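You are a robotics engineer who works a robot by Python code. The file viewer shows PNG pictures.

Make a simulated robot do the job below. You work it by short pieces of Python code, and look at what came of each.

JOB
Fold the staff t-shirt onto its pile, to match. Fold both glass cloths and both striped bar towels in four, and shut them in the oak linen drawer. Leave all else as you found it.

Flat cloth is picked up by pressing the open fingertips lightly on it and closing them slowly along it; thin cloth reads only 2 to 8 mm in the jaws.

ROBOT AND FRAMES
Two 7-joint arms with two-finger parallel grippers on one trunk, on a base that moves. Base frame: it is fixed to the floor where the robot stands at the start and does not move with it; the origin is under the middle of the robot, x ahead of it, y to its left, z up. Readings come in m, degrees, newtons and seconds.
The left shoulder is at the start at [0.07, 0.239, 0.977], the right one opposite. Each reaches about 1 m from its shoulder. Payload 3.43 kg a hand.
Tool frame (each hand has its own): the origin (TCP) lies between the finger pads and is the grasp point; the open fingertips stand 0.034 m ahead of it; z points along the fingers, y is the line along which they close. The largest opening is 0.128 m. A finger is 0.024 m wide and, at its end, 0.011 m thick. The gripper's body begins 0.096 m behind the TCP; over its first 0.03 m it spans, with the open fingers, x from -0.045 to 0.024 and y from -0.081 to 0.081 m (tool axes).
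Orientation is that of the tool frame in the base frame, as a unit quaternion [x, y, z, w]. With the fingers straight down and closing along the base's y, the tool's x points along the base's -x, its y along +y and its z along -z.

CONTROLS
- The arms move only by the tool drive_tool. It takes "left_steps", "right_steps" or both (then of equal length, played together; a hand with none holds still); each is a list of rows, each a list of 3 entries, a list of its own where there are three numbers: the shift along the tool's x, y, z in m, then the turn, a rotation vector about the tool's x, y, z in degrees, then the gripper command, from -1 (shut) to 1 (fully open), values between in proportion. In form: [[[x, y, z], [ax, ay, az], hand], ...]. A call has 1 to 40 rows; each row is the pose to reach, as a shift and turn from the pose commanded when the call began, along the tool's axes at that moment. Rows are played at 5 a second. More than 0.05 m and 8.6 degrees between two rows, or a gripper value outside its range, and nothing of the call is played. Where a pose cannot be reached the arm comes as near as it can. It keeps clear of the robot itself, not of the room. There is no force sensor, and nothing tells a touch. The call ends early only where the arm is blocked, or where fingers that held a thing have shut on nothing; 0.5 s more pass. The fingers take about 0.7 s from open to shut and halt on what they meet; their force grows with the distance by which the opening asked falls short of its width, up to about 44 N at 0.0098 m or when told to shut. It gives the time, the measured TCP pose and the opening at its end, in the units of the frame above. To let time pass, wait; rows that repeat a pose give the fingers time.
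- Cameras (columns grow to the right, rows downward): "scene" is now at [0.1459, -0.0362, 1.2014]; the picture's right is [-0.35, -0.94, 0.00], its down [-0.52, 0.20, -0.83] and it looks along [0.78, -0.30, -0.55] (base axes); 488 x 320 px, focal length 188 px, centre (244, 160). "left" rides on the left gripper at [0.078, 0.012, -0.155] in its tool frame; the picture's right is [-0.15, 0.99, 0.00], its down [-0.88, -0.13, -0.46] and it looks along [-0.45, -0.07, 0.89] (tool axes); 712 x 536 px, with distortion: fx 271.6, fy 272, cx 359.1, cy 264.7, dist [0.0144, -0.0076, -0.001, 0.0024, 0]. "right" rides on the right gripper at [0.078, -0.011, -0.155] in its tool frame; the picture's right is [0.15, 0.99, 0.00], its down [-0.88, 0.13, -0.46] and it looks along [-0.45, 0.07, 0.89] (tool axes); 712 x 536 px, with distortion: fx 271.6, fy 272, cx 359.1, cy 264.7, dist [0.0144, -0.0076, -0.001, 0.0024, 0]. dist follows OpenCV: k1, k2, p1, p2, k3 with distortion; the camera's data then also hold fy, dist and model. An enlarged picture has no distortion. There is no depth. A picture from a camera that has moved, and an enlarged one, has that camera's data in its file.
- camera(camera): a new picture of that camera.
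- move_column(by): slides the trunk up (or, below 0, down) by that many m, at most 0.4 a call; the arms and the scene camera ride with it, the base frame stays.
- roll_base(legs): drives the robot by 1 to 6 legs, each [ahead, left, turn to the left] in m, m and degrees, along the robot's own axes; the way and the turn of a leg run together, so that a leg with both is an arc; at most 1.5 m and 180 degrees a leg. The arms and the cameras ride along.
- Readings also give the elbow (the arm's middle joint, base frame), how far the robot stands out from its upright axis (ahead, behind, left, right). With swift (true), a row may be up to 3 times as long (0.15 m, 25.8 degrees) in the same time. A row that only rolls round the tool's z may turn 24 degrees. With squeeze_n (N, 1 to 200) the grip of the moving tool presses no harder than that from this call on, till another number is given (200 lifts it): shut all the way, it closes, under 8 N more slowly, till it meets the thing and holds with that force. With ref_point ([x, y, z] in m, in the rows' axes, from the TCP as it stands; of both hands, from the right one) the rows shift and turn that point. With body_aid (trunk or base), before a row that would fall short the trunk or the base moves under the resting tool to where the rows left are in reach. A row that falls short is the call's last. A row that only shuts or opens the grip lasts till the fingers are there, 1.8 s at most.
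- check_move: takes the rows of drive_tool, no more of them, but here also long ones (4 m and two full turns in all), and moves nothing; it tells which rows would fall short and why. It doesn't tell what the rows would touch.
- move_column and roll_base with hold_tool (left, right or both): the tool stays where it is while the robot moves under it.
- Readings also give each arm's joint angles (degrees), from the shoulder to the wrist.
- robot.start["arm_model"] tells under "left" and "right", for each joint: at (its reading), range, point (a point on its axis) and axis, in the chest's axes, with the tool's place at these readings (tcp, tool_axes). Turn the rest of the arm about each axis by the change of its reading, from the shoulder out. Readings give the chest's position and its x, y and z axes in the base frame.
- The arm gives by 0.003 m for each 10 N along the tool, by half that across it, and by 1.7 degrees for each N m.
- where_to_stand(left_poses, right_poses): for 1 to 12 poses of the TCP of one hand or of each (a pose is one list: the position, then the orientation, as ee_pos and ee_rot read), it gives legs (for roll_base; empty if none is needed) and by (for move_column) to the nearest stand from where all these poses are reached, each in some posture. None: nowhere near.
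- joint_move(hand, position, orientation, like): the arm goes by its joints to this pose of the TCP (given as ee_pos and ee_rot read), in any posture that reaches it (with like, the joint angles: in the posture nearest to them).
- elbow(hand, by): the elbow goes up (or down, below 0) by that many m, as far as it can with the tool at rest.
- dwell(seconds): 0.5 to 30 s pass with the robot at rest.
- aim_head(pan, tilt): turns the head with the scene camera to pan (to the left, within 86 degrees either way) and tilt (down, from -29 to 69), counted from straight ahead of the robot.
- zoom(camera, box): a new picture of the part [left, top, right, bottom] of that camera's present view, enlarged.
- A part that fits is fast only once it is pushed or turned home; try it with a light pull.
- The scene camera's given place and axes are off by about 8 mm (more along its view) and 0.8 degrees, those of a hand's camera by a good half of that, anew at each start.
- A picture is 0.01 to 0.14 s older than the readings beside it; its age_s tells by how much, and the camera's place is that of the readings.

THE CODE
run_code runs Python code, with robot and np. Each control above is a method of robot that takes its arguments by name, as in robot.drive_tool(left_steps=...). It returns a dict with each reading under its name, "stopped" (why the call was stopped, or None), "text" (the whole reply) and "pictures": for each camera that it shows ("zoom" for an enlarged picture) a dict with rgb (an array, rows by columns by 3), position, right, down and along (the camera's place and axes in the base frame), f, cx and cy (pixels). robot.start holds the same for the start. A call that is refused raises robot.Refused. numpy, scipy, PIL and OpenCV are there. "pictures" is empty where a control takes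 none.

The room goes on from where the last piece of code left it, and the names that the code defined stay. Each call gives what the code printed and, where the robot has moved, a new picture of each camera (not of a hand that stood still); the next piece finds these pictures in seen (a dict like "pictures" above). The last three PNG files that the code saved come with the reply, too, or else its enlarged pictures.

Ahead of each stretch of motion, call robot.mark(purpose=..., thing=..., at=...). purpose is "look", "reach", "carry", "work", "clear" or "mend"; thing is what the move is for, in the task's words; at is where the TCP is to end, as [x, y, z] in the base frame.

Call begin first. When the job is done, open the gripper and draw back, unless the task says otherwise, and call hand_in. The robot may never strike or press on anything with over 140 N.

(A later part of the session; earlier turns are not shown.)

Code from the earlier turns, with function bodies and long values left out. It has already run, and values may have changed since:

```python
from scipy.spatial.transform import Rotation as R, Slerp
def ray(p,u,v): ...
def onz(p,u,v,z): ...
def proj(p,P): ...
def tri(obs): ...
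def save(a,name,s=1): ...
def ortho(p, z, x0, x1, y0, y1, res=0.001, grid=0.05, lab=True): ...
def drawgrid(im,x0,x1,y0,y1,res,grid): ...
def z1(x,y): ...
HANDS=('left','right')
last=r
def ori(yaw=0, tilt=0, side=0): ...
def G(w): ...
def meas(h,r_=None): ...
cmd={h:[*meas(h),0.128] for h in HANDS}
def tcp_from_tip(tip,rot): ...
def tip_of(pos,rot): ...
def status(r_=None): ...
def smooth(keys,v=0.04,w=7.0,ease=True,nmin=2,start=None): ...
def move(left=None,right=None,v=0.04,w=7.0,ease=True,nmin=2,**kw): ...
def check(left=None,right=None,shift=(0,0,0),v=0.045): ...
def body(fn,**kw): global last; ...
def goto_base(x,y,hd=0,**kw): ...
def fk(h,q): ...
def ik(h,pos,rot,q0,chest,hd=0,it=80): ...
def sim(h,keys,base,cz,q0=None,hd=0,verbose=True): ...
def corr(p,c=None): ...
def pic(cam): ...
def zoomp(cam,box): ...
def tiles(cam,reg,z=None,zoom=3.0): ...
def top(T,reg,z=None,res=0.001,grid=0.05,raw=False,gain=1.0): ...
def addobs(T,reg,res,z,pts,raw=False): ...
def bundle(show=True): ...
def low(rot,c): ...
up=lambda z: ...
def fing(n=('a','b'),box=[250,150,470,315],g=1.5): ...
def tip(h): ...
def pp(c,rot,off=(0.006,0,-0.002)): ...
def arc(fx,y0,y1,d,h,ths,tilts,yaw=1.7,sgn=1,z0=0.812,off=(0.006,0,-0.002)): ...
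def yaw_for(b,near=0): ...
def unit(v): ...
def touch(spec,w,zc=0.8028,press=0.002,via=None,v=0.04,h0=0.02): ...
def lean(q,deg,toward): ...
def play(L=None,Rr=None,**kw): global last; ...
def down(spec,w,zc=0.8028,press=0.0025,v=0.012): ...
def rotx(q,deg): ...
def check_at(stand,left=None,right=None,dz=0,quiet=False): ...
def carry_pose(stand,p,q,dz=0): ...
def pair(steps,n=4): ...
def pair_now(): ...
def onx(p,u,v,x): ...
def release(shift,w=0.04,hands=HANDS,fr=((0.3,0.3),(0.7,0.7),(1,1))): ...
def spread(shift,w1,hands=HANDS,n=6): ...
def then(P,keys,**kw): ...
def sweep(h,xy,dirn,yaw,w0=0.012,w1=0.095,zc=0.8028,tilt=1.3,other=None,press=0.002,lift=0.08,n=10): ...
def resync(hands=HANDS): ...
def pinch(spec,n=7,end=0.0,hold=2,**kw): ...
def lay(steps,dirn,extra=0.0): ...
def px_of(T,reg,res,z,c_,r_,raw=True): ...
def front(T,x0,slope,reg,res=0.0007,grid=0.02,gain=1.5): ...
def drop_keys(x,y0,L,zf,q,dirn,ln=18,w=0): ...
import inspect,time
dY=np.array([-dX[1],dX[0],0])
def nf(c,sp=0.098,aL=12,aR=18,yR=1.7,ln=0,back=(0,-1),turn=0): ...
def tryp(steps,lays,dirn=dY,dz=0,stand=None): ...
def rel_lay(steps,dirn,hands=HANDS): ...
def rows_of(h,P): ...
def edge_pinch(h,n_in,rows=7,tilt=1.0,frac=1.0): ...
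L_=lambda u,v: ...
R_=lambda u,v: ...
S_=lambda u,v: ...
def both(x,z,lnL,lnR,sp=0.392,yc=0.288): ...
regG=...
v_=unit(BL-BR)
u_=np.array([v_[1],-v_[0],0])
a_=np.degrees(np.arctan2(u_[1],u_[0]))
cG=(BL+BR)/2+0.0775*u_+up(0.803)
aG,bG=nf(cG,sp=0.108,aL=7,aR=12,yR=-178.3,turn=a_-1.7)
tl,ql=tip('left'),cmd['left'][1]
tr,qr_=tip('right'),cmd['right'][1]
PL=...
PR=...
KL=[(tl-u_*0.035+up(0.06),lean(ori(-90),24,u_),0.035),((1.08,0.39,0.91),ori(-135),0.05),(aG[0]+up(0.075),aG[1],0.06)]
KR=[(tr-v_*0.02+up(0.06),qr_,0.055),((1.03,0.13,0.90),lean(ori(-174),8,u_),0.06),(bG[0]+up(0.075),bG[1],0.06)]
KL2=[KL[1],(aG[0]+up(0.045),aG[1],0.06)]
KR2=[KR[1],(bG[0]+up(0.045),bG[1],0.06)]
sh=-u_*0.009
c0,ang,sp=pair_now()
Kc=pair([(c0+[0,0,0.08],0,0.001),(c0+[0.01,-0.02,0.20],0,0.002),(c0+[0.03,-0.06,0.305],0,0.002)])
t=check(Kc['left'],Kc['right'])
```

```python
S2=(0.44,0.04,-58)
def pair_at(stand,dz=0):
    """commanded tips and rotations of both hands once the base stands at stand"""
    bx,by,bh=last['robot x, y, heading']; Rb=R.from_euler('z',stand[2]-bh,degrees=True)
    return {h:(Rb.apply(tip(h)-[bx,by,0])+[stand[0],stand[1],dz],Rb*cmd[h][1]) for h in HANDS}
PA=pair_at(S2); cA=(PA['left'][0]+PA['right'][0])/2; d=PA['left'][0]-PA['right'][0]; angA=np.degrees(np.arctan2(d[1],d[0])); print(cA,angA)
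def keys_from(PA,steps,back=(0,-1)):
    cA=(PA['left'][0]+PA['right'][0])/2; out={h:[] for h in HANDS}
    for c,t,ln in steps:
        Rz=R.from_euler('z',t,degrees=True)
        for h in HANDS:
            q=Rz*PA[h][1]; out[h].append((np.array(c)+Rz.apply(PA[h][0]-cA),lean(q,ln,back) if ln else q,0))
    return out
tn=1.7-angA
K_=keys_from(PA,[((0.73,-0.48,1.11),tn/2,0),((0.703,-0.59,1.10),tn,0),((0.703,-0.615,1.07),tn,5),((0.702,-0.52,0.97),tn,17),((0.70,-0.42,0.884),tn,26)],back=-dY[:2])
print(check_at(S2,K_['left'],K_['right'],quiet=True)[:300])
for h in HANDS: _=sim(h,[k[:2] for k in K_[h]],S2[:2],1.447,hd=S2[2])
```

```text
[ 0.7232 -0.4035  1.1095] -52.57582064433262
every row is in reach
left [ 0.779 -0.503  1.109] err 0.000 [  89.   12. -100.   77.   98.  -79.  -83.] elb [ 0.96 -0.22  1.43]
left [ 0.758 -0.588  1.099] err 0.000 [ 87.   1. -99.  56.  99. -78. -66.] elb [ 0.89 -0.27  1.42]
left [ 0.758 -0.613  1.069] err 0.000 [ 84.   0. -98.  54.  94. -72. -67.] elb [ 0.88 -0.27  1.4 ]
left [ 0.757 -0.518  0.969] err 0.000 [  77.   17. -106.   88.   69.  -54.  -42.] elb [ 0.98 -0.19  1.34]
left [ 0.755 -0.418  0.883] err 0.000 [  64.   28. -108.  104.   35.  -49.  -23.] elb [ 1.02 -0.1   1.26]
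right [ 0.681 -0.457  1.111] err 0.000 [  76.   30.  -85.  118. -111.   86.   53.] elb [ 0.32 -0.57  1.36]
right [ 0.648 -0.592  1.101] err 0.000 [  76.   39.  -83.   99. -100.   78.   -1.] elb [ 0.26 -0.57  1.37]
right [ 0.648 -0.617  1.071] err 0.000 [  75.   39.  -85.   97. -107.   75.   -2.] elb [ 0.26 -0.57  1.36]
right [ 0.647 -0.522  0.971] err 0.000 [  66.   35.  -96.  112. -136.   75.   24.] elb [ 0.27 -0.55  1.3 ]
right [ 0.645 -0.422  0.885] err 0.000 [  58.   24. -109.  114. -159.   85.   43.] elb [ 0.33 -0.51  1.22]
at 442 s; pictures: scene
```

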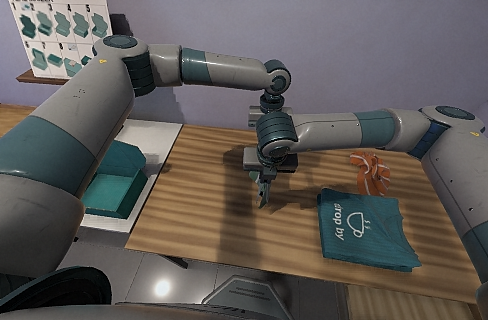

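```python
robot.mark(purpose='carry',thing='green bar towel',at=[0.70,-0.59,0.935])
goto_base(*S2)
c0,ang,sp=pair_now(); tn=1.7-ang; print(c0,ang,sp)
Kc=pair([((0.725,-0.49,1.11),tn/2),((0.703,-0.585,1.105),tn)])
t=check(Kc['left'],Kc['right'])
if 'every row' in t and move(v=0.03,w=6,**Kc):
    body(robot.move_column,by=-0.2)
    body(robot.aim_head,pan=-6,tilt=48)
status(); print(pair_now())
p=pic('scene'); uv=proj(corr(p),[[0.70,-0.585,0.78]])[0]; print(uv)
z=zoomp('scene',[uv[0]-60,uv[1]-40,uv[0]+60,uv[1]+40]); save(np.clip(z['rgb']*1.7,0,255),'c.png',2)
```

```text
[ 0.7196 -0.4038  1.1073] -53.786846495372934 0.11366336086704405
every row is in reach
left tip [ 0.7559 -0.5832  0.9009] meas-cmd mm [-2.1 -0.5 -4.4] rot err 0.7 w 0.0027 J [88.4, 3.9, -100.3, 60.9, 100.0, -77.1, -62.7] elb [0.9, -0.265, 1.229]
right tip [ 0.6446 -0.5831  0.9056] meas-cmd mm [-4.1  3.8  0.1] rot err 0.4 w 0.0099 J [81.8, 38.2, -89.4, 101.0, -98.0, 74.8, 1.5] elb [0.249, -0.571, 1.196]
t 454.0 base [0.4407, 0.0394, -58.6] chest [0.4403, 0.0329, 1.2461] stopped None
(array([ 0.7002, -0.5832,  0.9033]), np.float64(-0.04480489593000778), np.float64(0.11136069217738062))
[252.773  169.0431]
at 454 s; pictures: scene, right, left, c.png
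```

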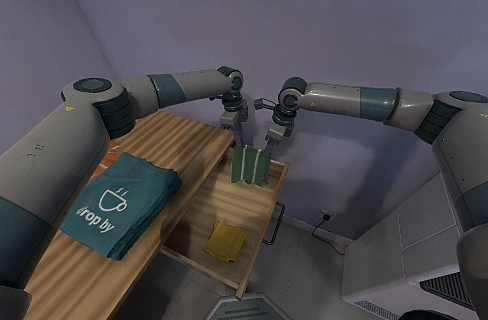

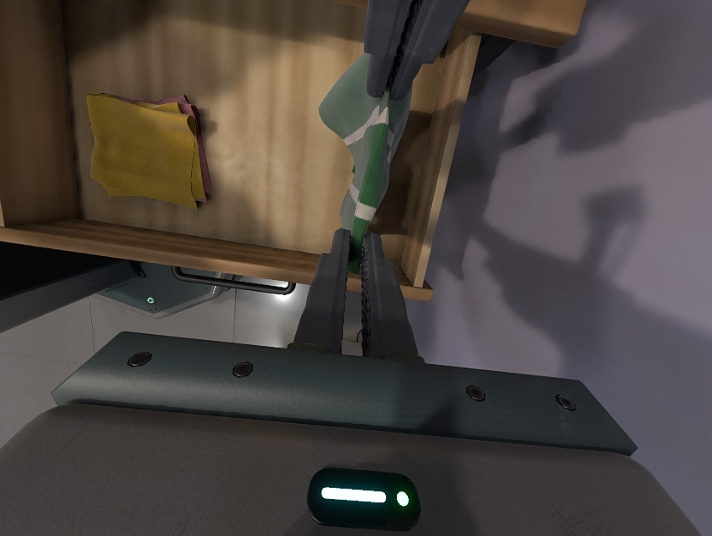

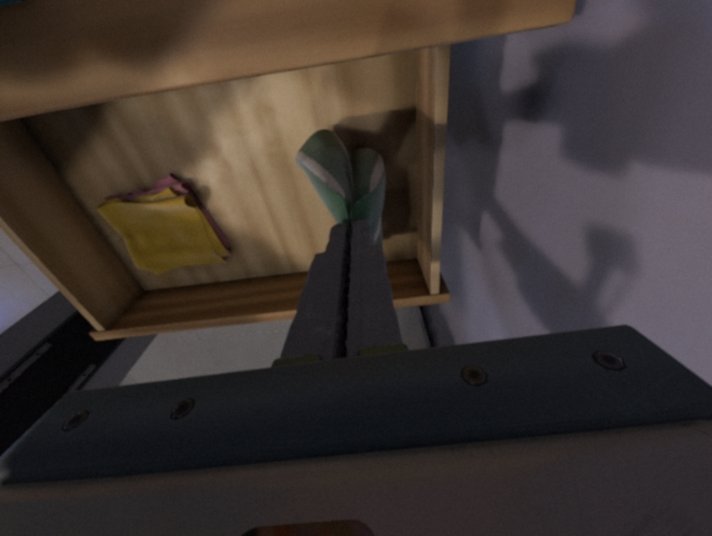

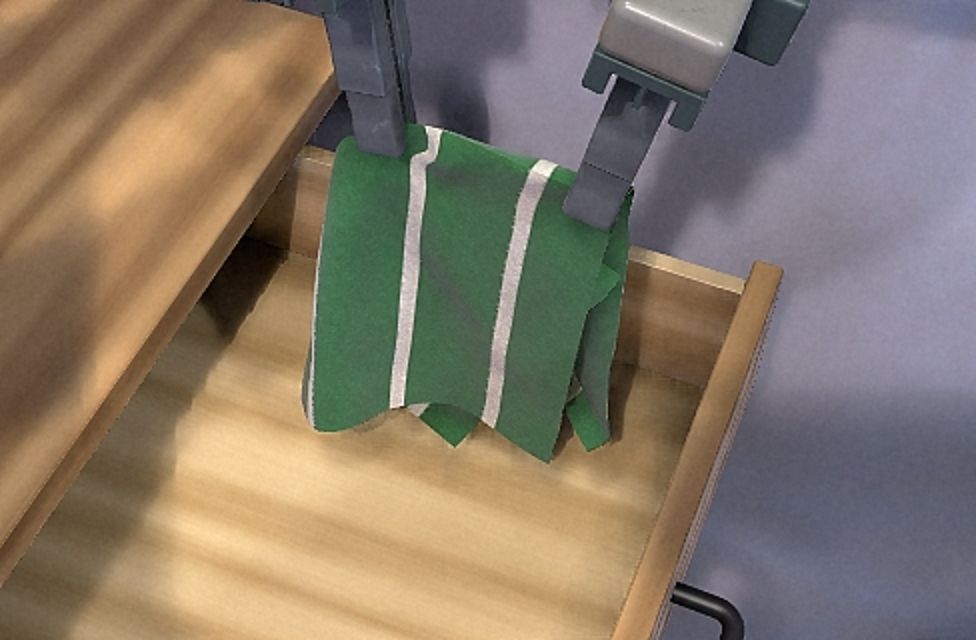

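```python
z=zoomp('scene',[248,148,280,170]); save(np.clip(z['rgb']*2.4,0,255),'a.png',2)
z2=zoomp('scene',[238,166,276,191]); save(np.clip(z2['rgb']*2.4,0,255),'b.png',2)
z3=zoomp('right',[300,150,420,290]); save(np.clip(z3['rgb']*2.6,0,255),'c.png',1.4)
```

```text
at 454 s; pictures: a.png, b.png, c.png
```

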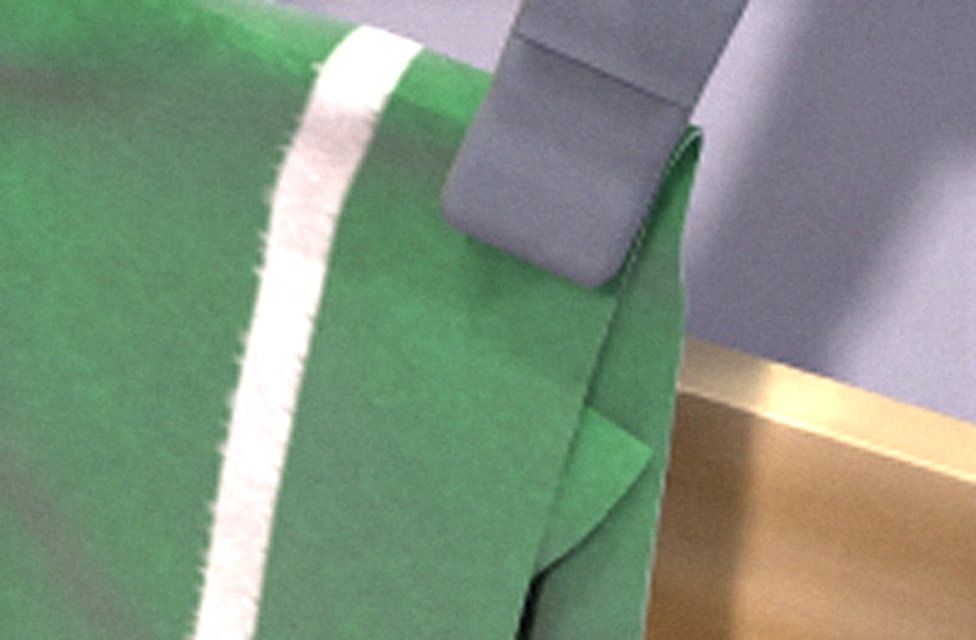

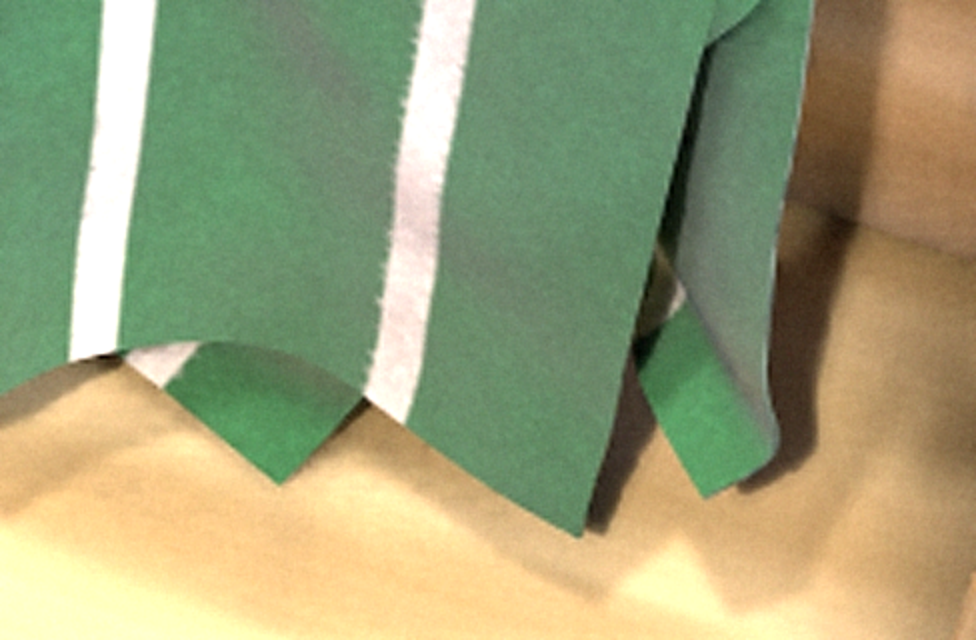

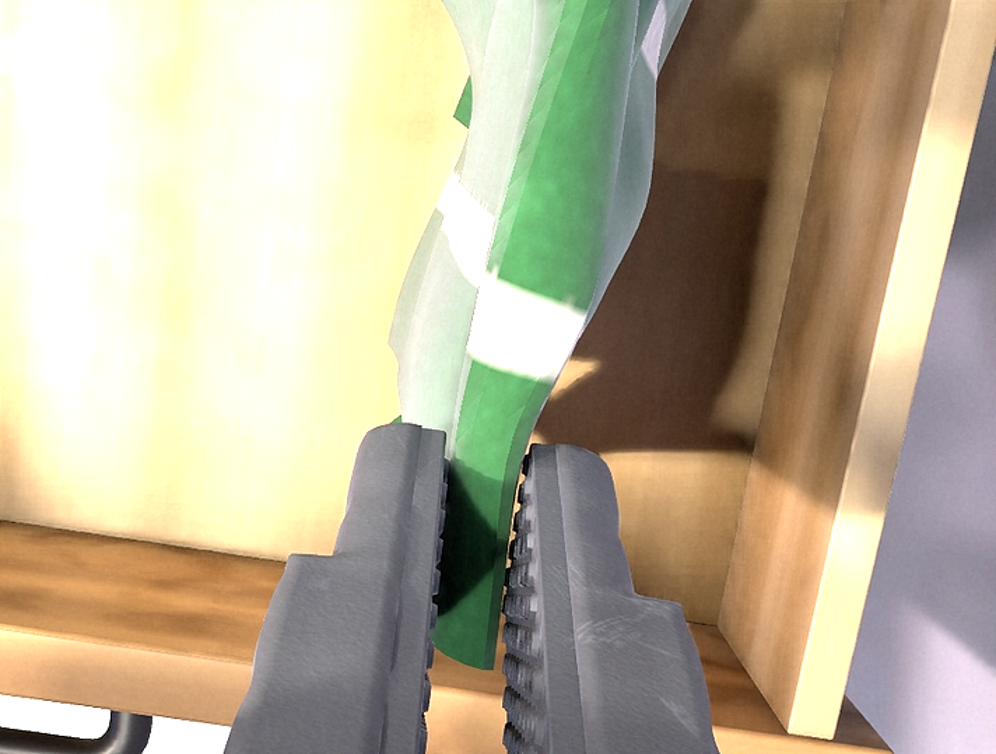

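```python
c1,c2,c3=corr(z),corr(z2),corr(z3)
print('inner corner',tri([(c2,140,242),(c3,455/1.4,118/1.4)]))
print('outer corner',tri([(c2,291,268),(c3,392/1.4,420/1.4)]))
def ony(p,u,v,y):
    d=ray(p,u,v); o=np.array(p['position']); return o+d*(y-o[1])/d[1]
for n,pp,u,v in [('outer shoulder',c1,348,64),('inner shoulder',c1,326,228),('corner far-half',c2,353,248),('outer corner',c2,291,268),('inner corner',c2,140,242)]:
    print(n,[np.round(ony(pp,u,v,y),3) for y in (-0.565,-0.585,-0.605)])
```

```text
inner corner (array([ 0.7103, -0.5679,  0.6701]), [0.0854237374395462, 0.08703661688101307])
outer corner (array([ 0.6374, -0.561 ,  0.7106]), [27.32007688586711, 26.331896193726582])
outer shoulder [array([ 0.622, -0.565,  0.941]), array([ 0.627, -0.585,  0.92 ]), array([ 0.632, -0.605,  0.899])]
inner shoulder [array([ 0.622, -0.565,  0.877]), array([ 0.627, -0.585,  0.854]), array([ 0.632, -0.605,  0.83 ])]
corner far-half [array([ 0.627, -0.565,  0.723]), array([ 0.632, -0.585,  0.692]), array([ 0.637, -0.605,  0.662])]
outer corner [array([ 0.649, -0.565,  0.696]), array([ 0.655, -0.585,  0.664]), array([ 0.661, -0.605,  0.633])]
inner corner [array([ 0.709, -0.565,  0.675]), array([ 0.718, -0.585,  0.642]), array([ 0.726, -0.605,  0.61 ])]
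at 454 s; pictures: none, as the robot has not moved
```

```python
tl,ql=tip('left')+up(0.2),cmd['left'][1]; tr,qr_=tip('right')+up(0.2),cmd['right'][1]
KL=[(tl+[0.005,0.01,0.005],ql,0),((0.775,-0.52,1.14),ori(-130),0),((0.79,-0.45,1.17),ori(-60),0),((0.80,-0.42,1.17),ori(8),0)]
KR=[(tr+[-0.03,0,0.012],qr_,0.035),((0.57,-0.55,1.10),lean(ori(-125),18,(1,0)),0.05),((0.57,-0.50,1.03),lean(ori(-55),40,(1,0.1)),0.07),((0.61,-0.45,0.985),ori(8,66),0.085)]
KRg=[((0.74,-0.43,0.975),ori(8,75),0.085),((0.66,-0.44,1.06),ori(6,45),0),((0.62,-0.45,1.12),ori(2,5),0)]
KLg=[((0.80,-0.42,1.17),ori(8),0),((0.80,-0.43,1.16),ori(6),0),((0.795,-0.445,1.12),ori(2),0)]
print(check_at(last['robot x, y, heading'],KL+KLg,KR+KRg,dz=0.2,quiet=True)[:300])
st=last['robot x, y, heading']
o=smooth({'left':KL+KLg,'right':KR+KRg},0.03,7,start={'left':[cmd['left'][0]+up(0.2),ql,0],'right':[cmd['right'][0]+up(0.2),qr_,0]})
for h in HANDS: _=sim(h,[(tip_of(p,q),q) for p,q,w in o[h]][::4],st[:2],1.446,hd=st[2])
```

```text
every row is in reach
left [ 0.76  -0.58   1.107] err 0.000 [  88.    4. -100.   61.   99.  -77.  -62.] elb [ 0.91 -0.26  1.43]
left [ 0.769 -0.552  1.122] err 0.000 [  91.    8. -101.   71.   98.  -77.  -38.] elb [ 0.93 -0.25  1.45]
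left [ 0.774 -0.526  1.137] err 0.000 [  94.   10. -103.   78.   97.  -78.  -10.] elb [ 0.95 -0.24  1.47]
left [ 0.779 -0.5    1.15 ] err 0.000 [  96.   13. -103.   85.   97.  -79.   18.] elb [ 0.96 -0.22  1.48]
left [ 0.785 -0.472  1.164] err 0.000 [  98.   16. -104.   91.   97.  -79.   46.] elb [ 0.98 -0.2   1.5 ]
left [ 0.79  -0.451  1.17 ] err 0.000 [  99.   19. -104.   96.   98.  -78.   73.] elb [ 0.99 -0.19  1.5 ]
left [ 0.795 -0.435  1.17 ] err 0.000 [ 100.   21. -105.   99.   97.  -78.  100.] elb [ 1.   -0.18  1.51]
left [ 0.799 -0.423  1.17 ] err 0.000 [ 100.   22. -106.  102.   97.  -77.  126.] elb [ 1.01 -0.17  1.51]
left [ 0.8  -0.42  1.17] err 0.000 [ 101.   23. -107.  102.   98.  -76.  144.] elb [ 1.01 -0.17  1.52]
left [ 0.8  -0.42  1.17] err 0.000 [ 101.   23. -106.  102.   98.  -76.  143.] elb [ 1.01 -0.17  1.51]
left [ 0.8  -0.43  1.16] err 0.000 [  99.   22. -106.  100.   97.  -76.  141.] elb [ 1.01 -0.17  1.51]
left [ 0.798 -0.439  1.138] err 0.000 [  97.   21. -106.   98.   95.  -76.  138.] elb [ 1.   -0.18  1.49]
right [ 0.638 -0.587  1.11 ] err 0.000 [ 82.  40. -89. 101. -97.  75.  -1.] elb [ 0.25 -0.57  1.4 ]
right [ 0.589 -0.578  1.114] err 0.000 [ 81.  48. -90. 109. -98.  72. -19.] elb [ 0.19 -0.56  1.4 ]
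right [ 0.571 -0.555  1.103] err 0.000 [  80.   52.  -91.  116. -101.   68.  -42.] elb [ 0.15 -0.55  1.4 ]
right [ 0.57  -0.537  1.086] err 0.000 [  76.   56.  -92.  121. -109.   59.  -63.] elb [ 0.13 -0.54  1.38]
right [ 0.57  -0.519  1.057] err 0.000 [  71.   60.  -95.  123. -116.   46.  -87.] elb [ 0.1  -0.53  1.37]
right [ 0.57  -0.501  1.031] err 0.000 [  69.   61. -100.  121. -114.   32. -118.] elb [ 0.08 -0.52  1.36]
right [ 0.576 -0.482  1.011] err 0.000 [  60.   63.  -99.  121. -134.   18. -130.] elb [ 0.06 -0.5   1.33]
right [ 0.593 -0.462  0.994] err 0.000 [  50.   61.  -96.  116. -148.    4. -146.] elb [ 0.07 -0.49  1.29]
right [ 0.641 -0.443  0.981] err 0.000 [  44.   54.  -92.  108. -154.   -5. -157.] elb [ 0.1  -0.48  1.25]
right [ 0.737 -0.43   0.978] err 0.000 [  43.   42.  -87.  102. -153.   -1. -159.] elb [ 0.17 -0.48  1.2 ]
right [ 0.66 -0.44  1.06] err 0.000 [  74.   50. -106.  125. -137.   31. -150.] elb [ 0.16 -0.55  1.36]
right [ 0.627 -0.447  1.105] err 0.000 [  97.   40. -115.  126. -107.   53. -151.] elb [ 0.25 -0.57  1.48]
at 454 s; pictures: scene
```

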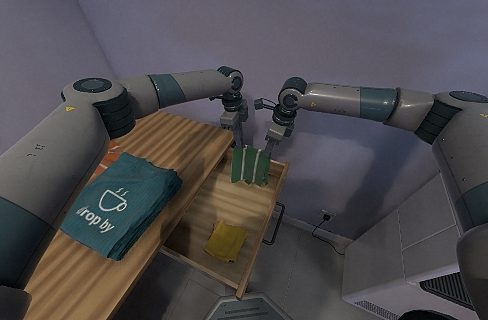

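```python
S3=(0.55,0.20,0)
PA=pair_at(S3,0.2); print({h:np.round(PA[h][0],3) for h in HANDS})
tl,ql=PA['left']; tr,qr_=PA['right']; dA=unit((tl-tr)*[1,1,0])
KL=[(tl+[0,0,0.005],ql,0),((1.21,0.27,1.14),ori(-72),0),((1.18,0.30,1.19),ori(0),0),((1.16,0.32,1.22),ori(68),0)]
for cam in ('out','in'):
    if cam=='out':
        KR=[(tr-0.03*dA+up(0.012),qr_,0.035),((1.12,0.06,1.11),lean(ori(-65),18,(0.3,1)),0.05),((1.10,0.08,1.07),lean(ori(5),45,(0.3,1)),0.07),((1.10,0.14,1.04),ori(72,78),0.085)]
        KRg=[((1.14,0.28,1.03),ori(72,85),0.085),((1.11,0.20,1.11),ori(66,45),0),((1.07,0.17,1.17),ori(60,0),0)]
    else:
        KR=[(tr-0.03*dA+up(0.012),qr_,0.035),((1.12,0.06,1.11),lean(ori(-115),30,(0.3,1)),0.05),((1.10,0.08,1.07),lean(ori(-110),55,(0.3,1)),0.07),((1.10,0.14,1.04),ori(-108,-78),0.085)]
        KRg=[((1.14,0.28,1.03),ori(-108,-85),0.085),((1.11,0.20,1.11),ori(-114,-45),0),((1.07,0.17,1.17),ori(-120,-10),0)]
    KLg=[((1.16,0.32,1.22),ori(68),0),((1.16,0.32,1.20),ori(64),0),((1.16,0.32,1.17),ori(60,-10),0)]
    print(cam,check_at(S3,KL+KLg,KR+KRg,dz=0.2,quiet=True)[:300])
    o=smooth({'left':KL+KLg,'right':KR+KRg},0.03,7,start={h:[tcp_from_tip(*PA[h]),PA[h][1],0] for h in HANDS})
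    for h in (HANDS if cam=='out' else ['right']): _=sim(h,[(tip_of(p,q),q) for p,q,w in o[h]][::4],S3[:2],1.446,hd=S3[2])
```

```text
{'left': array([1.247, 0.146, 1.105]), 'right': array([1.193, 0.051, 1.106])}
out every row is in reach
left [1.247 0.146 1.107] err 0.000 [  88.    4. -100.   61.  100.  -77.  -63.] elb [1.05 0.44 1.43]
left [1.238 0.18  1.121] err 0.000 [  90.    9. -101.   69.   98.  -77.  -42.] elb [1.05 0.47 1.45]
left [1.215 0.258 1.135] err 0.000 [  94.   19. -103.   83.   96.  -78.  -16.] elb [1.04 0.54 1.47]
left [1.202 0.28  1.151] err 0.000 [  96.   22. -104.   88.   96.  -79.    9.] elb [1.03 0.57 1.48]
left [1.191 0.291 1.17 ] err 0.000 [  98.   24. -104.   91.   97.  -80.   35.] elb [1.02 0.58 1.5 ]
left [1.182 0.298 1.187] err 0.000 [ 100.   25. -104.   93.   99.  -80.   61.] elb [1.02 0.59 1.51]
left [1.173 0.307 1.201] err 0.000 [ 102.   27. -104.   96.  100.  -81.   85.] elb [1.01 0.6  1.52]
left [1.164 0.316 1.213] err 0.000 [ 104.   28. -105.   98.  101.  -81.  109.] elb [1.01 0.61 1.53]
left [1.16 0.32 1.22] err 0.000 [ 105.   29. -106.   99.  102.  -80.  132.] elb [1.   0.61 1.54]
left [1.16 0.32 1.22] err 0.000 [ 105.   29. -106.   99.  102.  -80.  135.] elb [1.   0.61 1.54]
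left [1.16  0.32  1.216] err 0.000 [ 105.   29. -105.   99.  102.  -80.  134.] elb [1.   0.61 1.54]
left [1.16 0.32 1.2 ] err 0.000 [ 103.   29. -105.   99.  100.  -80.  132.] elb [1.   0.62 1.53]
left [1.16  0.32  1.185] err 0.000 [  99.   31. -103.   97.  102.  -78.  126.] elb [1.   0.63 1.5 ]
left [1.16 0.32 1.17] err 0.000 [  96.   33. -101.   96.  103.  -76.  121.] elb [1.   0.64 1.48]
right [1.188 0.041 1.11 ] err 0.000 [ 82.  39. -89. 100. -97.  75.  -0.] elb [ 0.97 -0.29  1.4 ]
right [1.151 0.034 1.116] err 0.000 [ 81.  44. -89. 109. -97.  73. -16.] elb [ 0.95 -0.32  1.4 ]
right [1.125 0.055 1.112] err 0.000 [ 80.  45. -90. 113. -98.  69. -38.] elb [ 0.95 -0.32  1.39]
right [1.113 0.065 1.104] err 0.000 [  78.   48.  -90.  118. -104.   62.  -60.] elb [ 0.92 -0.34  1.38]
right [1.104 0.071 1.089] err 0.000 [  73.   53.  -91.  121. -108.   49.  -84.] elb [ 0.89 -0.37  1.36]
right [1.1   0.078 1.073] err 0.000 [  70.   56.  -94.  118. -101.   35. -120.] elb [ 0.87 -0.38  1.35]
right [1.1   0.089 1.061] err 0.000 [  67.   57.  -99.  117. -108.   18. -141.] elb [ 0.86 -0.38  1.34]
right [1.1   0.107 1.05 ] err 0.000 [  66.   55. -107.  113. -124.   -2. -152.] elb [ 0.86 -0.38  1.33]
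right [1.1   0.135 1.041] err 0.000 [  59.   51. -105.  104. -143.  -18. -159.] elb [ 0.87 -0.36  1.29]
right [1.129 0.246 1.032] err 0.000 [  51.   37.  -94.   95. -146.  -17. -162.] elb [ 0.9  -0.27  1.22]
right [1.134 0.261 1.047] err 0.000 [  55.   37.  -93.  103. -144.    4. -158.] elb [ 0.92 -0.27  1.24]
right [1.111 0.201 1.109] err 0.000 [  79.   41. -102.  121. -128.   35. -151.] elb [ 0.96 -0.3   1.38]
right [1.089 0.178 1.146] err 0.000 [  96.   30. -106.  119. -101.   57. -150.] elb [ 1.01 -0.23  1.48]
right [1.07 0.17 1.17] err 0.000 [ 102.   19. -107.  110.  -83.   74. -152.] elb [ 1.03 -0.15  1.53]
in every row is in reach
right [1.188 0.041 1.11 ] err 0.000 [ 82.  39. -89. 100. -97.  75.  -0.] elb [ 0.97 -0.29  1.4 ]
right [1.147 0.037 1.116] err 0.000 [ 79.  47. -87. 110. -97.  68.  -0.] elb [ 0.93 -0.33  1.39]
right [1.12 0.06 1.11] err 0.000 [ 73.  51. -84. 115. -97.  58.  -3.] elb [ 0.9  -0.36  1.37]
right [1.109 0.068 1.099] err 0.000 [ 67.  55. -83. 117. -98.  47.  -9.] elb [ 0.87 -0.37  1.34]
right [1.102 0.073 1.082] err 0.000 [ 60.  58. -82. 116. -94.  36. -20.] elb [ 0.85 -0.39  1.32]
right [1.1   0.083 1.067] err 0.000 [ 53.  58. -80. 113. -83.  26. -38.] elb [ 0.83 -0.39  1.3 ]
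right [1.1   0.099 1.055] err 0.000 [ 42.  56. -72. 109. -66.  21. -60.] elb [ 0.81 -0.38  1.26]
right [1.1   0.126 1.043] err 0.000 [ 29.  49. -60. 105. -55.  24. -80.] elb [ 0.78 -0.35  1.19]
right [1.12  0.216 1.034] err 0.000 [ 27.  36. -58.  97. -55.  23. -86.] elb [ 0.8  -0.28  1.13]
right [1.138 0.272 1.037] err 0.000 [ 44.  35. -80.  98. -65.   7. -66.] elb [ 0.89 -0.26  1.19]
right [1.115 0.208 1.099] err 0.000 [ 102.   28. -139.  119.  -12.  -18.  -74.] elb [ 1.01 -0.23  1.5 ]
right [1.088 0.178 1.147] err 0.000 [ 123.   14. -145.  122.   72.  -17. -129.] elb [ 0.99 -0.13  1.66]
at 454 s; pictures: scene
```

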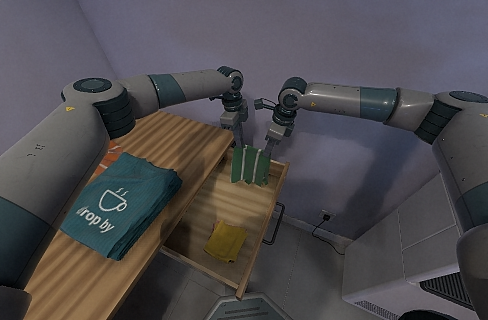

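```python
robot.mark(purpose='mend',thing='green bar towel',at=[1.16,0.32,1.25])
Kc=pair([((0.71,-0.56,0.95),0),((0.745,-0.46,0.99),0)])
t=check(Kc['left'],Kc['right'])
if 'every row' in t and move(v=0.03,w=6,**Kc):
    body(robot.move_column,by=0.2)
    goto_base(*S3)
    body(robot.aim_head,pan=8,tilt=40)
status(); print(pair_now())
c0,_,_=pair_now(); p=pic('scene'); uv=proj(corr(p),[c0-up(0.1)])[0]; print(uv)
z=zoomp('scene',[uv[0]-60,uv[1]-40,uv[0]+60,uv[1]+40]); save(np.clip(z['rgb']*1.7,0,255),'c.png',2)
```

```text
every row is in reach
left tip [1.1589 0.2533 1.1868] meas-cmd mm [-0.7 -2.8 -2.7] rot err 1.0 w 0.0025 J [97.0, 22.9, -98.7, 93.1, 101.6, -79.9, -49.7] elb [1.019, 0.581, 1.491]
right tip [1.101  0.1595 1.1897] meas-cmd mm [-5.6 -0.8 -0.8] rot err 0.4 w 0.0099 J [88.7, 30.0, -86.7, 115.2, -95.2, 81.9, 23.7] elb [1.008, -0.222, 1.44]
t 463.8 base [0.5494, 0.2029, 0.3] chest [0.5542, 0.2002, 1.4462] stopped None
(array([1.1299, 0.2064, 1.1883]), np.float64(58.307679113849154), np.float64(0.11031553120658572))
[264.6586 203.0596]
at 464 s; pictures: scene, right, left, c.png
```

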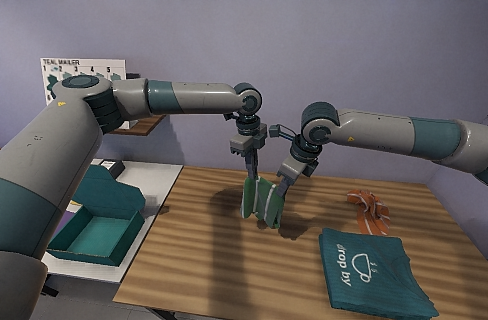

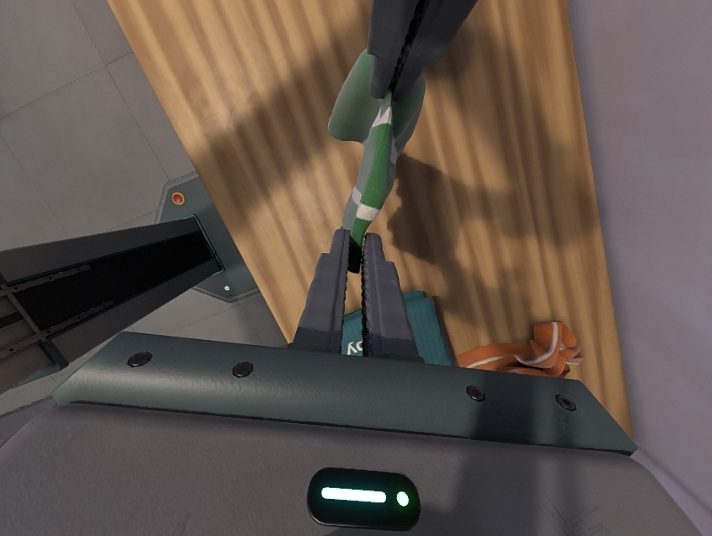

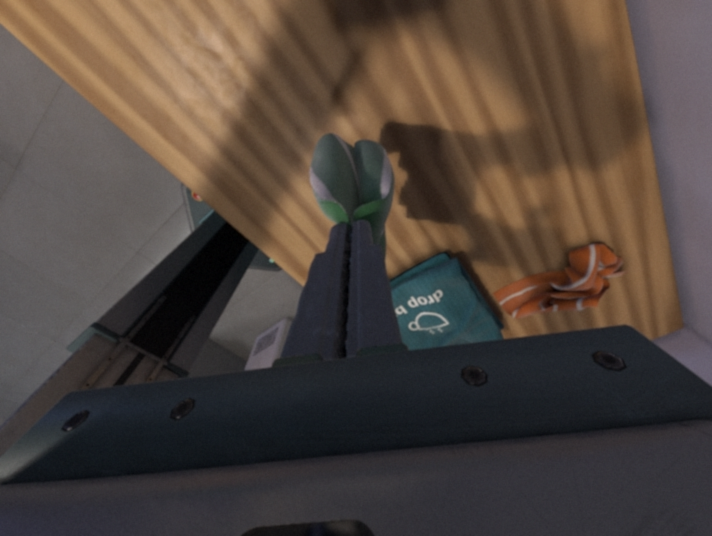

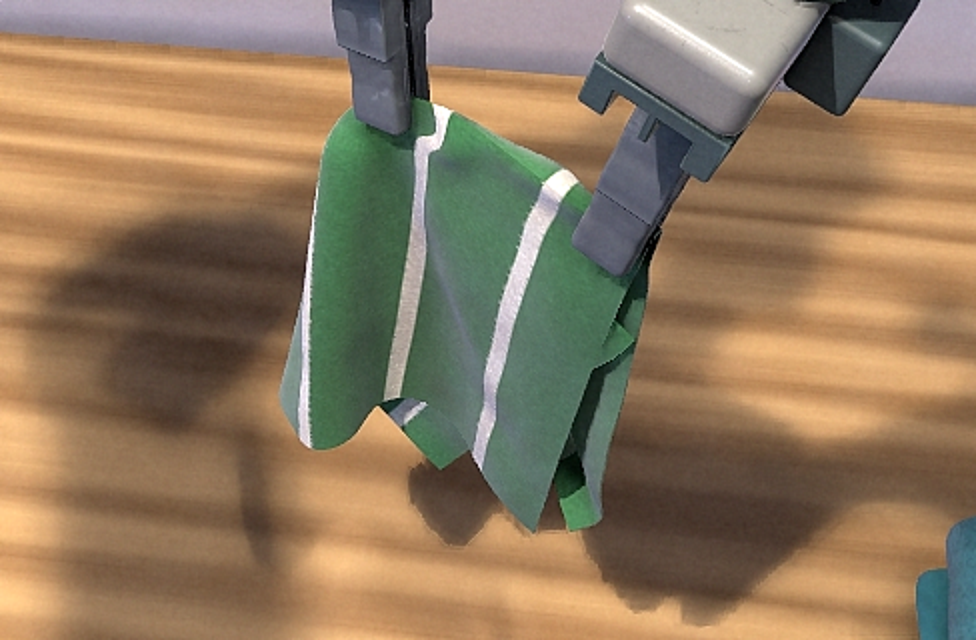

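```python
tl,ql=tip('left'),cmd['left'][1]; tr,qr_=tip('right'),cmd['right'][1]
KL=[(tl+[0.005,0.008,0.02],ql,0.03),((1.15,0.40,1.20),ori(-90,22),0.035),((1.08,0.45,1.14),ori(-64,52),0.036),((1.04,0.34,1.08),ori(-48,74),0.036)]
KR=[(tr+[0,0,0.002],qr_,0),((1.13,0.14,1.21),lean(ori(-140),10,(1,0)),0),((1.17,0.14,1.24),lean(ori(-185),8,(1,0)),0),((1.20,0.15,1.26),lean(ori(-225),5,(1,0)),0)]
t=check(KL,KR)
o=smooth({'left':KL,'right':KR},0.03,6.5)
s_=sim('left',[(tip_of(p,q),q) for p,q,w in o['left']][::3],S3[:2],1.447)
if 'every row' in t and max(x[0][4] for x in s_)<150:
    PL=[(cmd['left'][0]+up(0.0015),ql,0.015),(cmd['left'][0]+up(0.004),ql,0.03)]; PR=[(cmd['right'][0],qr_,0)]*2
    P=then({'left':PL,'right':PR},{'left':KL,'right':KR},v=0.03,w=6.5)
    robot.mark(purpose='mend',thing='green bar towel',at=[1.04,0.34,1.08])
    play(P['left'],P['right']); status(); time.sleep(3)
    p=pic('scene'); uv=proj(corr(p),[tip('right')-up(0.17)])[0]; print(uv)
    zs=zoomp('scene',[uv[0]-75,uv[1]-50,uv[0]+75,uv[1]+50]); save(np.clip(zs['rgb']*1.9,0,255),'a.png',2)
    zr=zoomp('right',[250,130,490,310]); save(np.clip(zr['rgb']*1.8,0,255),'b.png',1.4)
    zl=zoomp('left',[240,120,520,330]); save(np.clip(zl['rgb']*2.0,0,255),'c.png',1.4)
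```

```text
every row is in reach
left [1.163 0.259 1.201] err 0.000 [ 97.  25. -98.  93. 102. -80. -51.] elb [1.02 0.59 1.5 ]
left [1.161 0.33  1.207] err 0.000 [ 96.  38. -96.  99. 104. -76. -45.] elb [0.98 0.67 1.48]
left [1.148 0.404 1.199] err 0.000 [ 92.  52. -93. 104. 105. -69. -40.] elb [0.91 0.76 1.46]
left [1.12  0.434 1.177] err 0.000 [ 84.  65. -91. 113. 105. -54. -38.] elb [0.83 0.81 1.43]
left [1.087 0.449 1.147] err 0.000 [ 73.  76. -91. 120. 107. -34. -40.] elb [0.75 0.84 1.41]
left [1.064 0.434 1.12 ] err 0.000 [ 63.  79. -94. 125. 103. -11. -40.] elb [0.72 0.85 1.39]
left [1.046 0.373 1.092] err 0.000 [  57.   72. -104.  129.  124.   17.  -67.] elb [0.76 0.83 1.35]
left tip [1.0381 0.3377 1.0796] meas-cmd mm [-1.8 -2.4  0. ] rot err 0.7 w 0.0356 J [5.3, 58.8, -45.0, 130.6, 9.4, -15.0, 33.9] elb [0.658, 0.7951, 1.208]
right tip [1.1939 0.1479 1.2595] meas-cmd mm [-6.3 -2.  -0.6] rot err 0.4 w 0.0095 J [95.0, 21.2, -84.3, 92.3, -90.4, 95.6, 116.5] elb [1.029, -0.16, 1.485]
t 470.6 base [0.5494, 0.2029, 0.3] chest [0.5524, 0.2018, 1.446] stopped None
[280.795  189.6787]
at 473 s; pictures: scene, right, left, a.png, b.png, c.png
```

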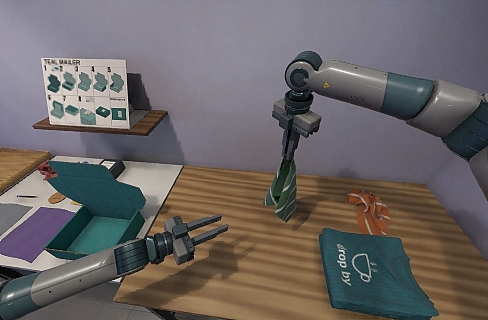

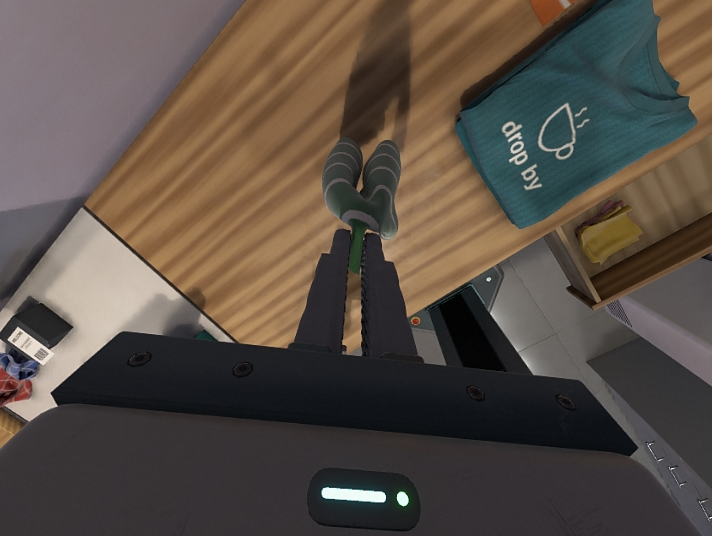

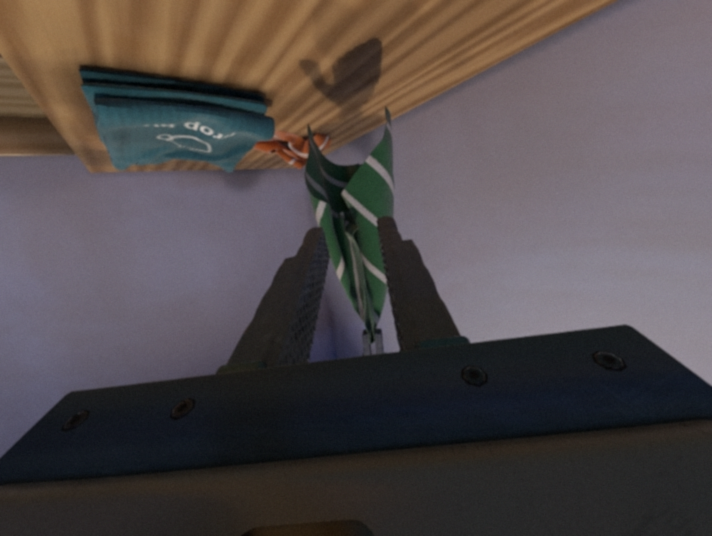

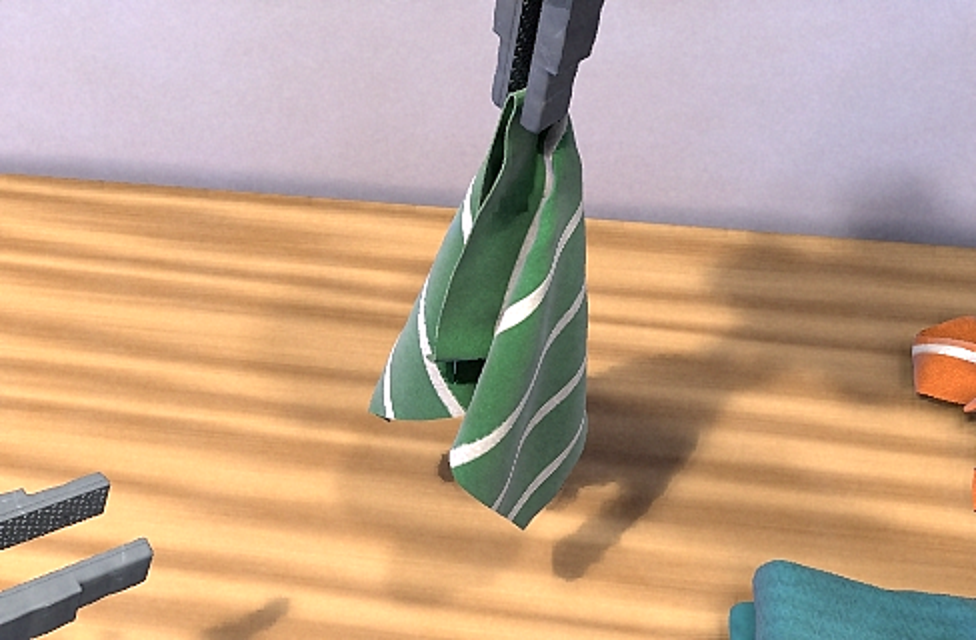

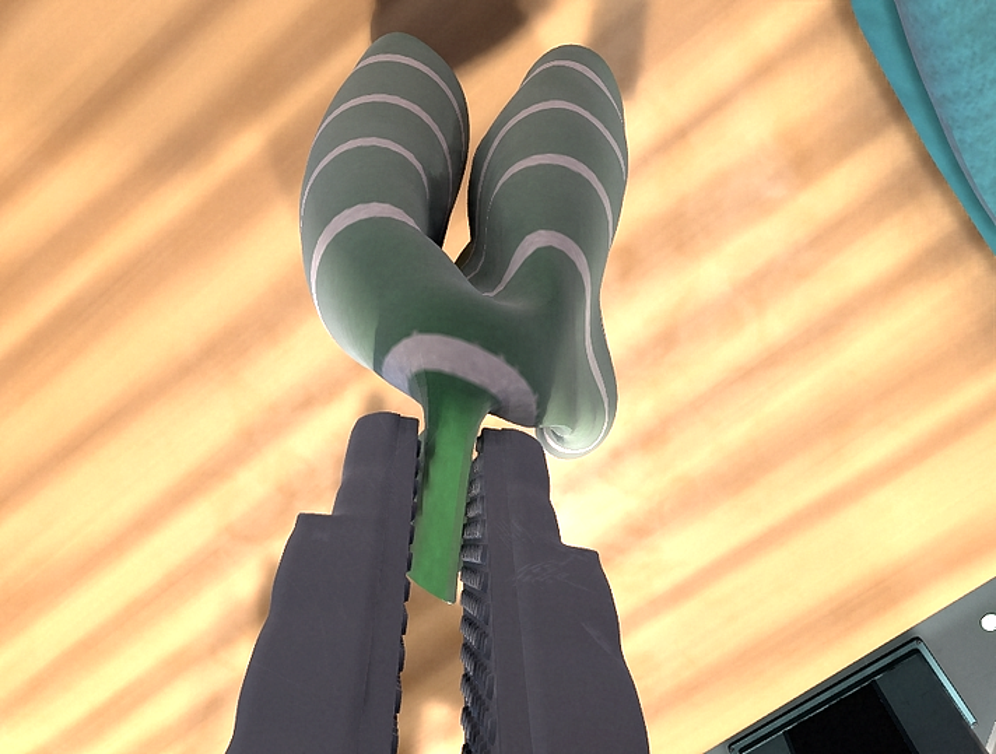

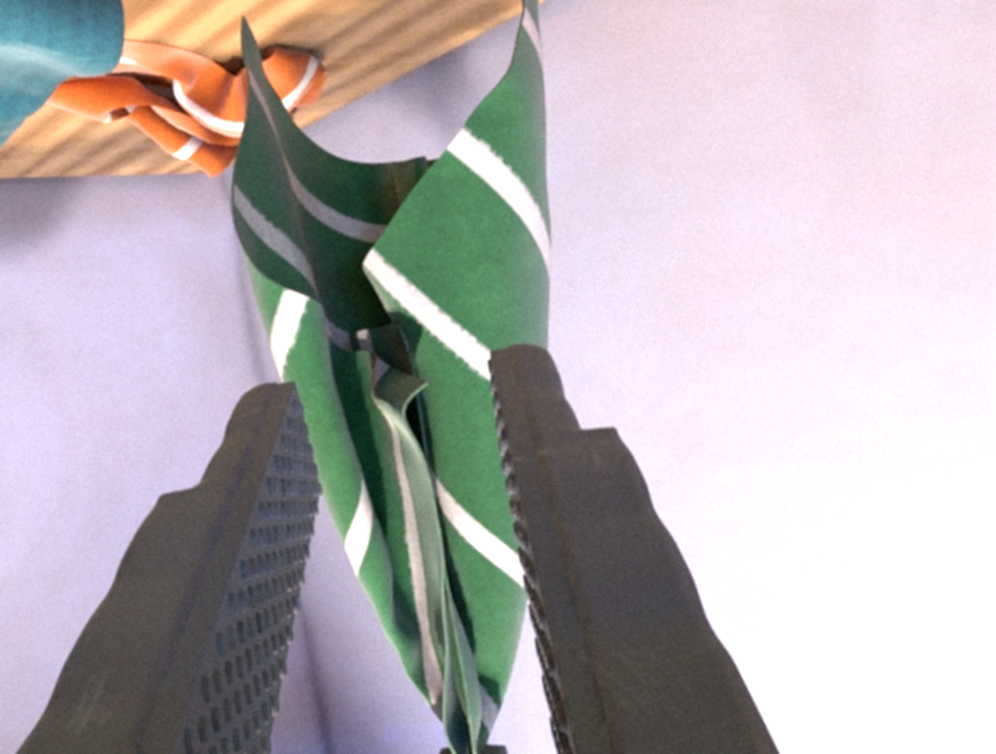

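```python
zs=zoomp('scene',[260,180,300,210]); save(np.clip(zs['rgb']*2.4,0,255),'a.png',2)
zl=zoomp('left',[310,180,410,260]); save(np.clip(zl['rgb']*2.8,0,255),'b.png',1.4)
```

```text
at 473 s; pictures: a.png, b.png
```

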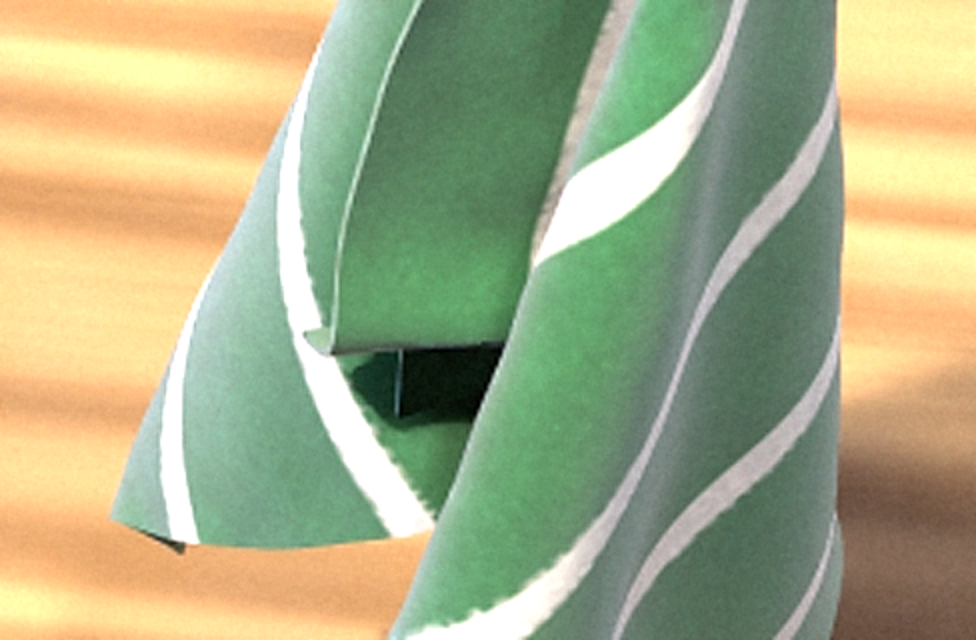

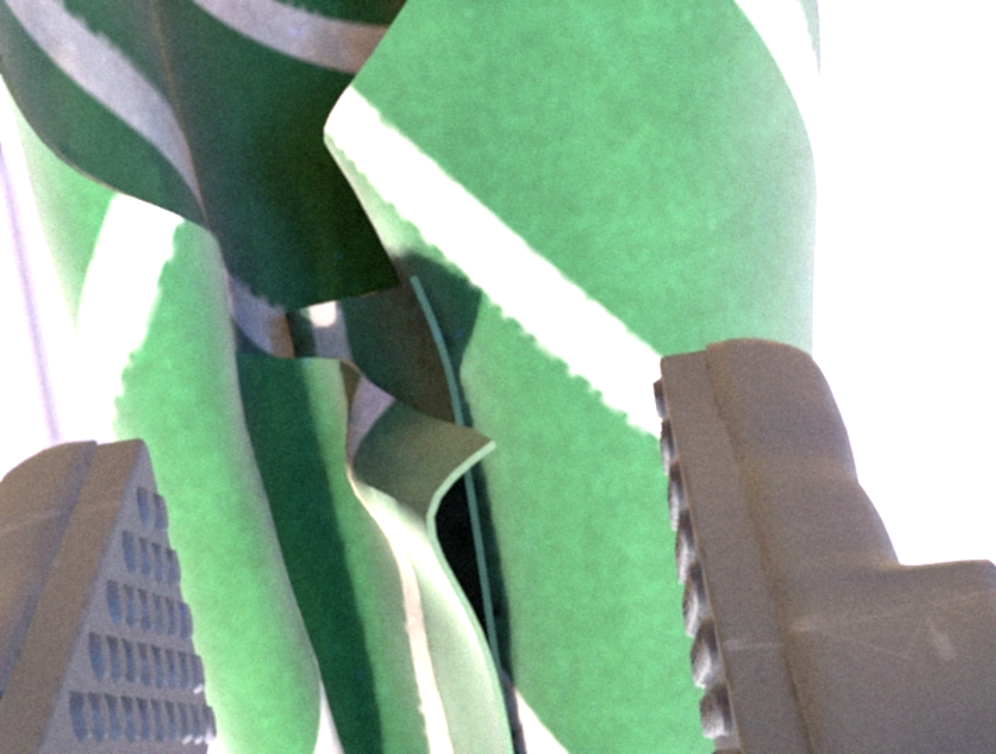

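```python
cl,cs=corr(zl),corr(zs)
print('corner1 tip',tri([L_(494,443),S_(303,335)]))
print('corner1 bend',tri([L_(431,515),S_(333,352)]))
print('edge1 up',tri([L_(497,680),S_(352,195)]))
print('corner2',tri([L_(414,277),S_(399,416)]))
print('tube L stripe2 end',tri([L_(335,110),S_(425,535)]))
print('corner1 short edge',tri([L_(385,392),S_(505,343)]),tri([L_(355,480),S_(505,343)]))
print('tube R s2',tri([L_(150,205),S_(410,635)]))
print(cmd['left'][1].apply([0,0,1]))
```

```text
corner1 tip (array([1.1721, 0.1849, 1.0819]), [1.3117240084133852, 0.7962444655169123])
corner1 bend (array([1.1617, 0.1801, 1.0909]), [1.6394429157837374, 1.0136465590194688])
edge1 up (array([1.172 , 0.1789, 1.1191]), [5.180079412185913, 3.338190906044533])
corner2 (array([1.1774, 0.1653, 1.0553]), [0.7996778854716106, 0.4909078758106068])
tube L stripe2 end (array([1.1725, 0.1577, 1.0279]), [2.6503925660227536, 1.5914299682463773])
corner1 short edge (array([1.1822, 0.1478, 1.0728]), [1.7736837257794702, 1.1565467298967316]) (array([1.1718, 0.1494, 1.0857]), [0.6156564478560368, 0.4053968256092167])
tube R s2 (array([1.1373, 0.16  , 1.0408]), [11.924447351259339, 7.0847427738748605])
[ 0.6432 -0.7144 -0.2756]
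at 473 s; pictures: none, as the robot has not moved
```

```python
qc=ori(-62,74); fd=qc.apply([0,0,1]); print(fd)
tg=np.array([1.1712,0.1650,1.1000])
eL=meas('left')[0]-cmd['left'][0]
KL=[(tg-0.09*fd,ori(-60,74),0.028),(tg-0.04*fd-eL,qc,0.026),(tg-eL,qc,0.026)]
t=check(left=KL)
if 'every row' in t:
    robot.mark(purpose='mend',thing='green bar towel',at=[float(x) for x in tcp_from_tip(tg,qc)])
    move(left=KL,v=0.02,w=6)
    status(); fing(n=('a',None),g=2.2); 
    zs=zoomp('scene',[252,175,306,213]); save(np.clip(zs['rgb']*2.2,0,255),'b.png',2)
```

```text
[ 0.4513 -0.8487 -0.2756]
every row is in reach
left tip [1.1718 0.166  1.0959] meas-cmd mm [-1.2 -1.4 -3.6] rot err 0.8 w 0.0265 J [50.0, 39.3, -79.1, 107.7, 34.7, -12.3, 22.7] elb [0.887, 0.689, 1.225]
right tip [1.1946 0.1472 1.2593] meas-cmd mm [-5.6 -2.7 -0.8] rot err 0.4 w 0.0095 J [95.0, 21.2, -84.3, 92.4, -90.4, 95.6, 116.6] elb [1.029, -0.16, 1.486]
t 476.7 base [0.5494, 0.2029, 0.3] chest [0.5538, 0.2012, 1.446] stopped None
at 477 s; pictures: scene, left, a.png, b.png
```

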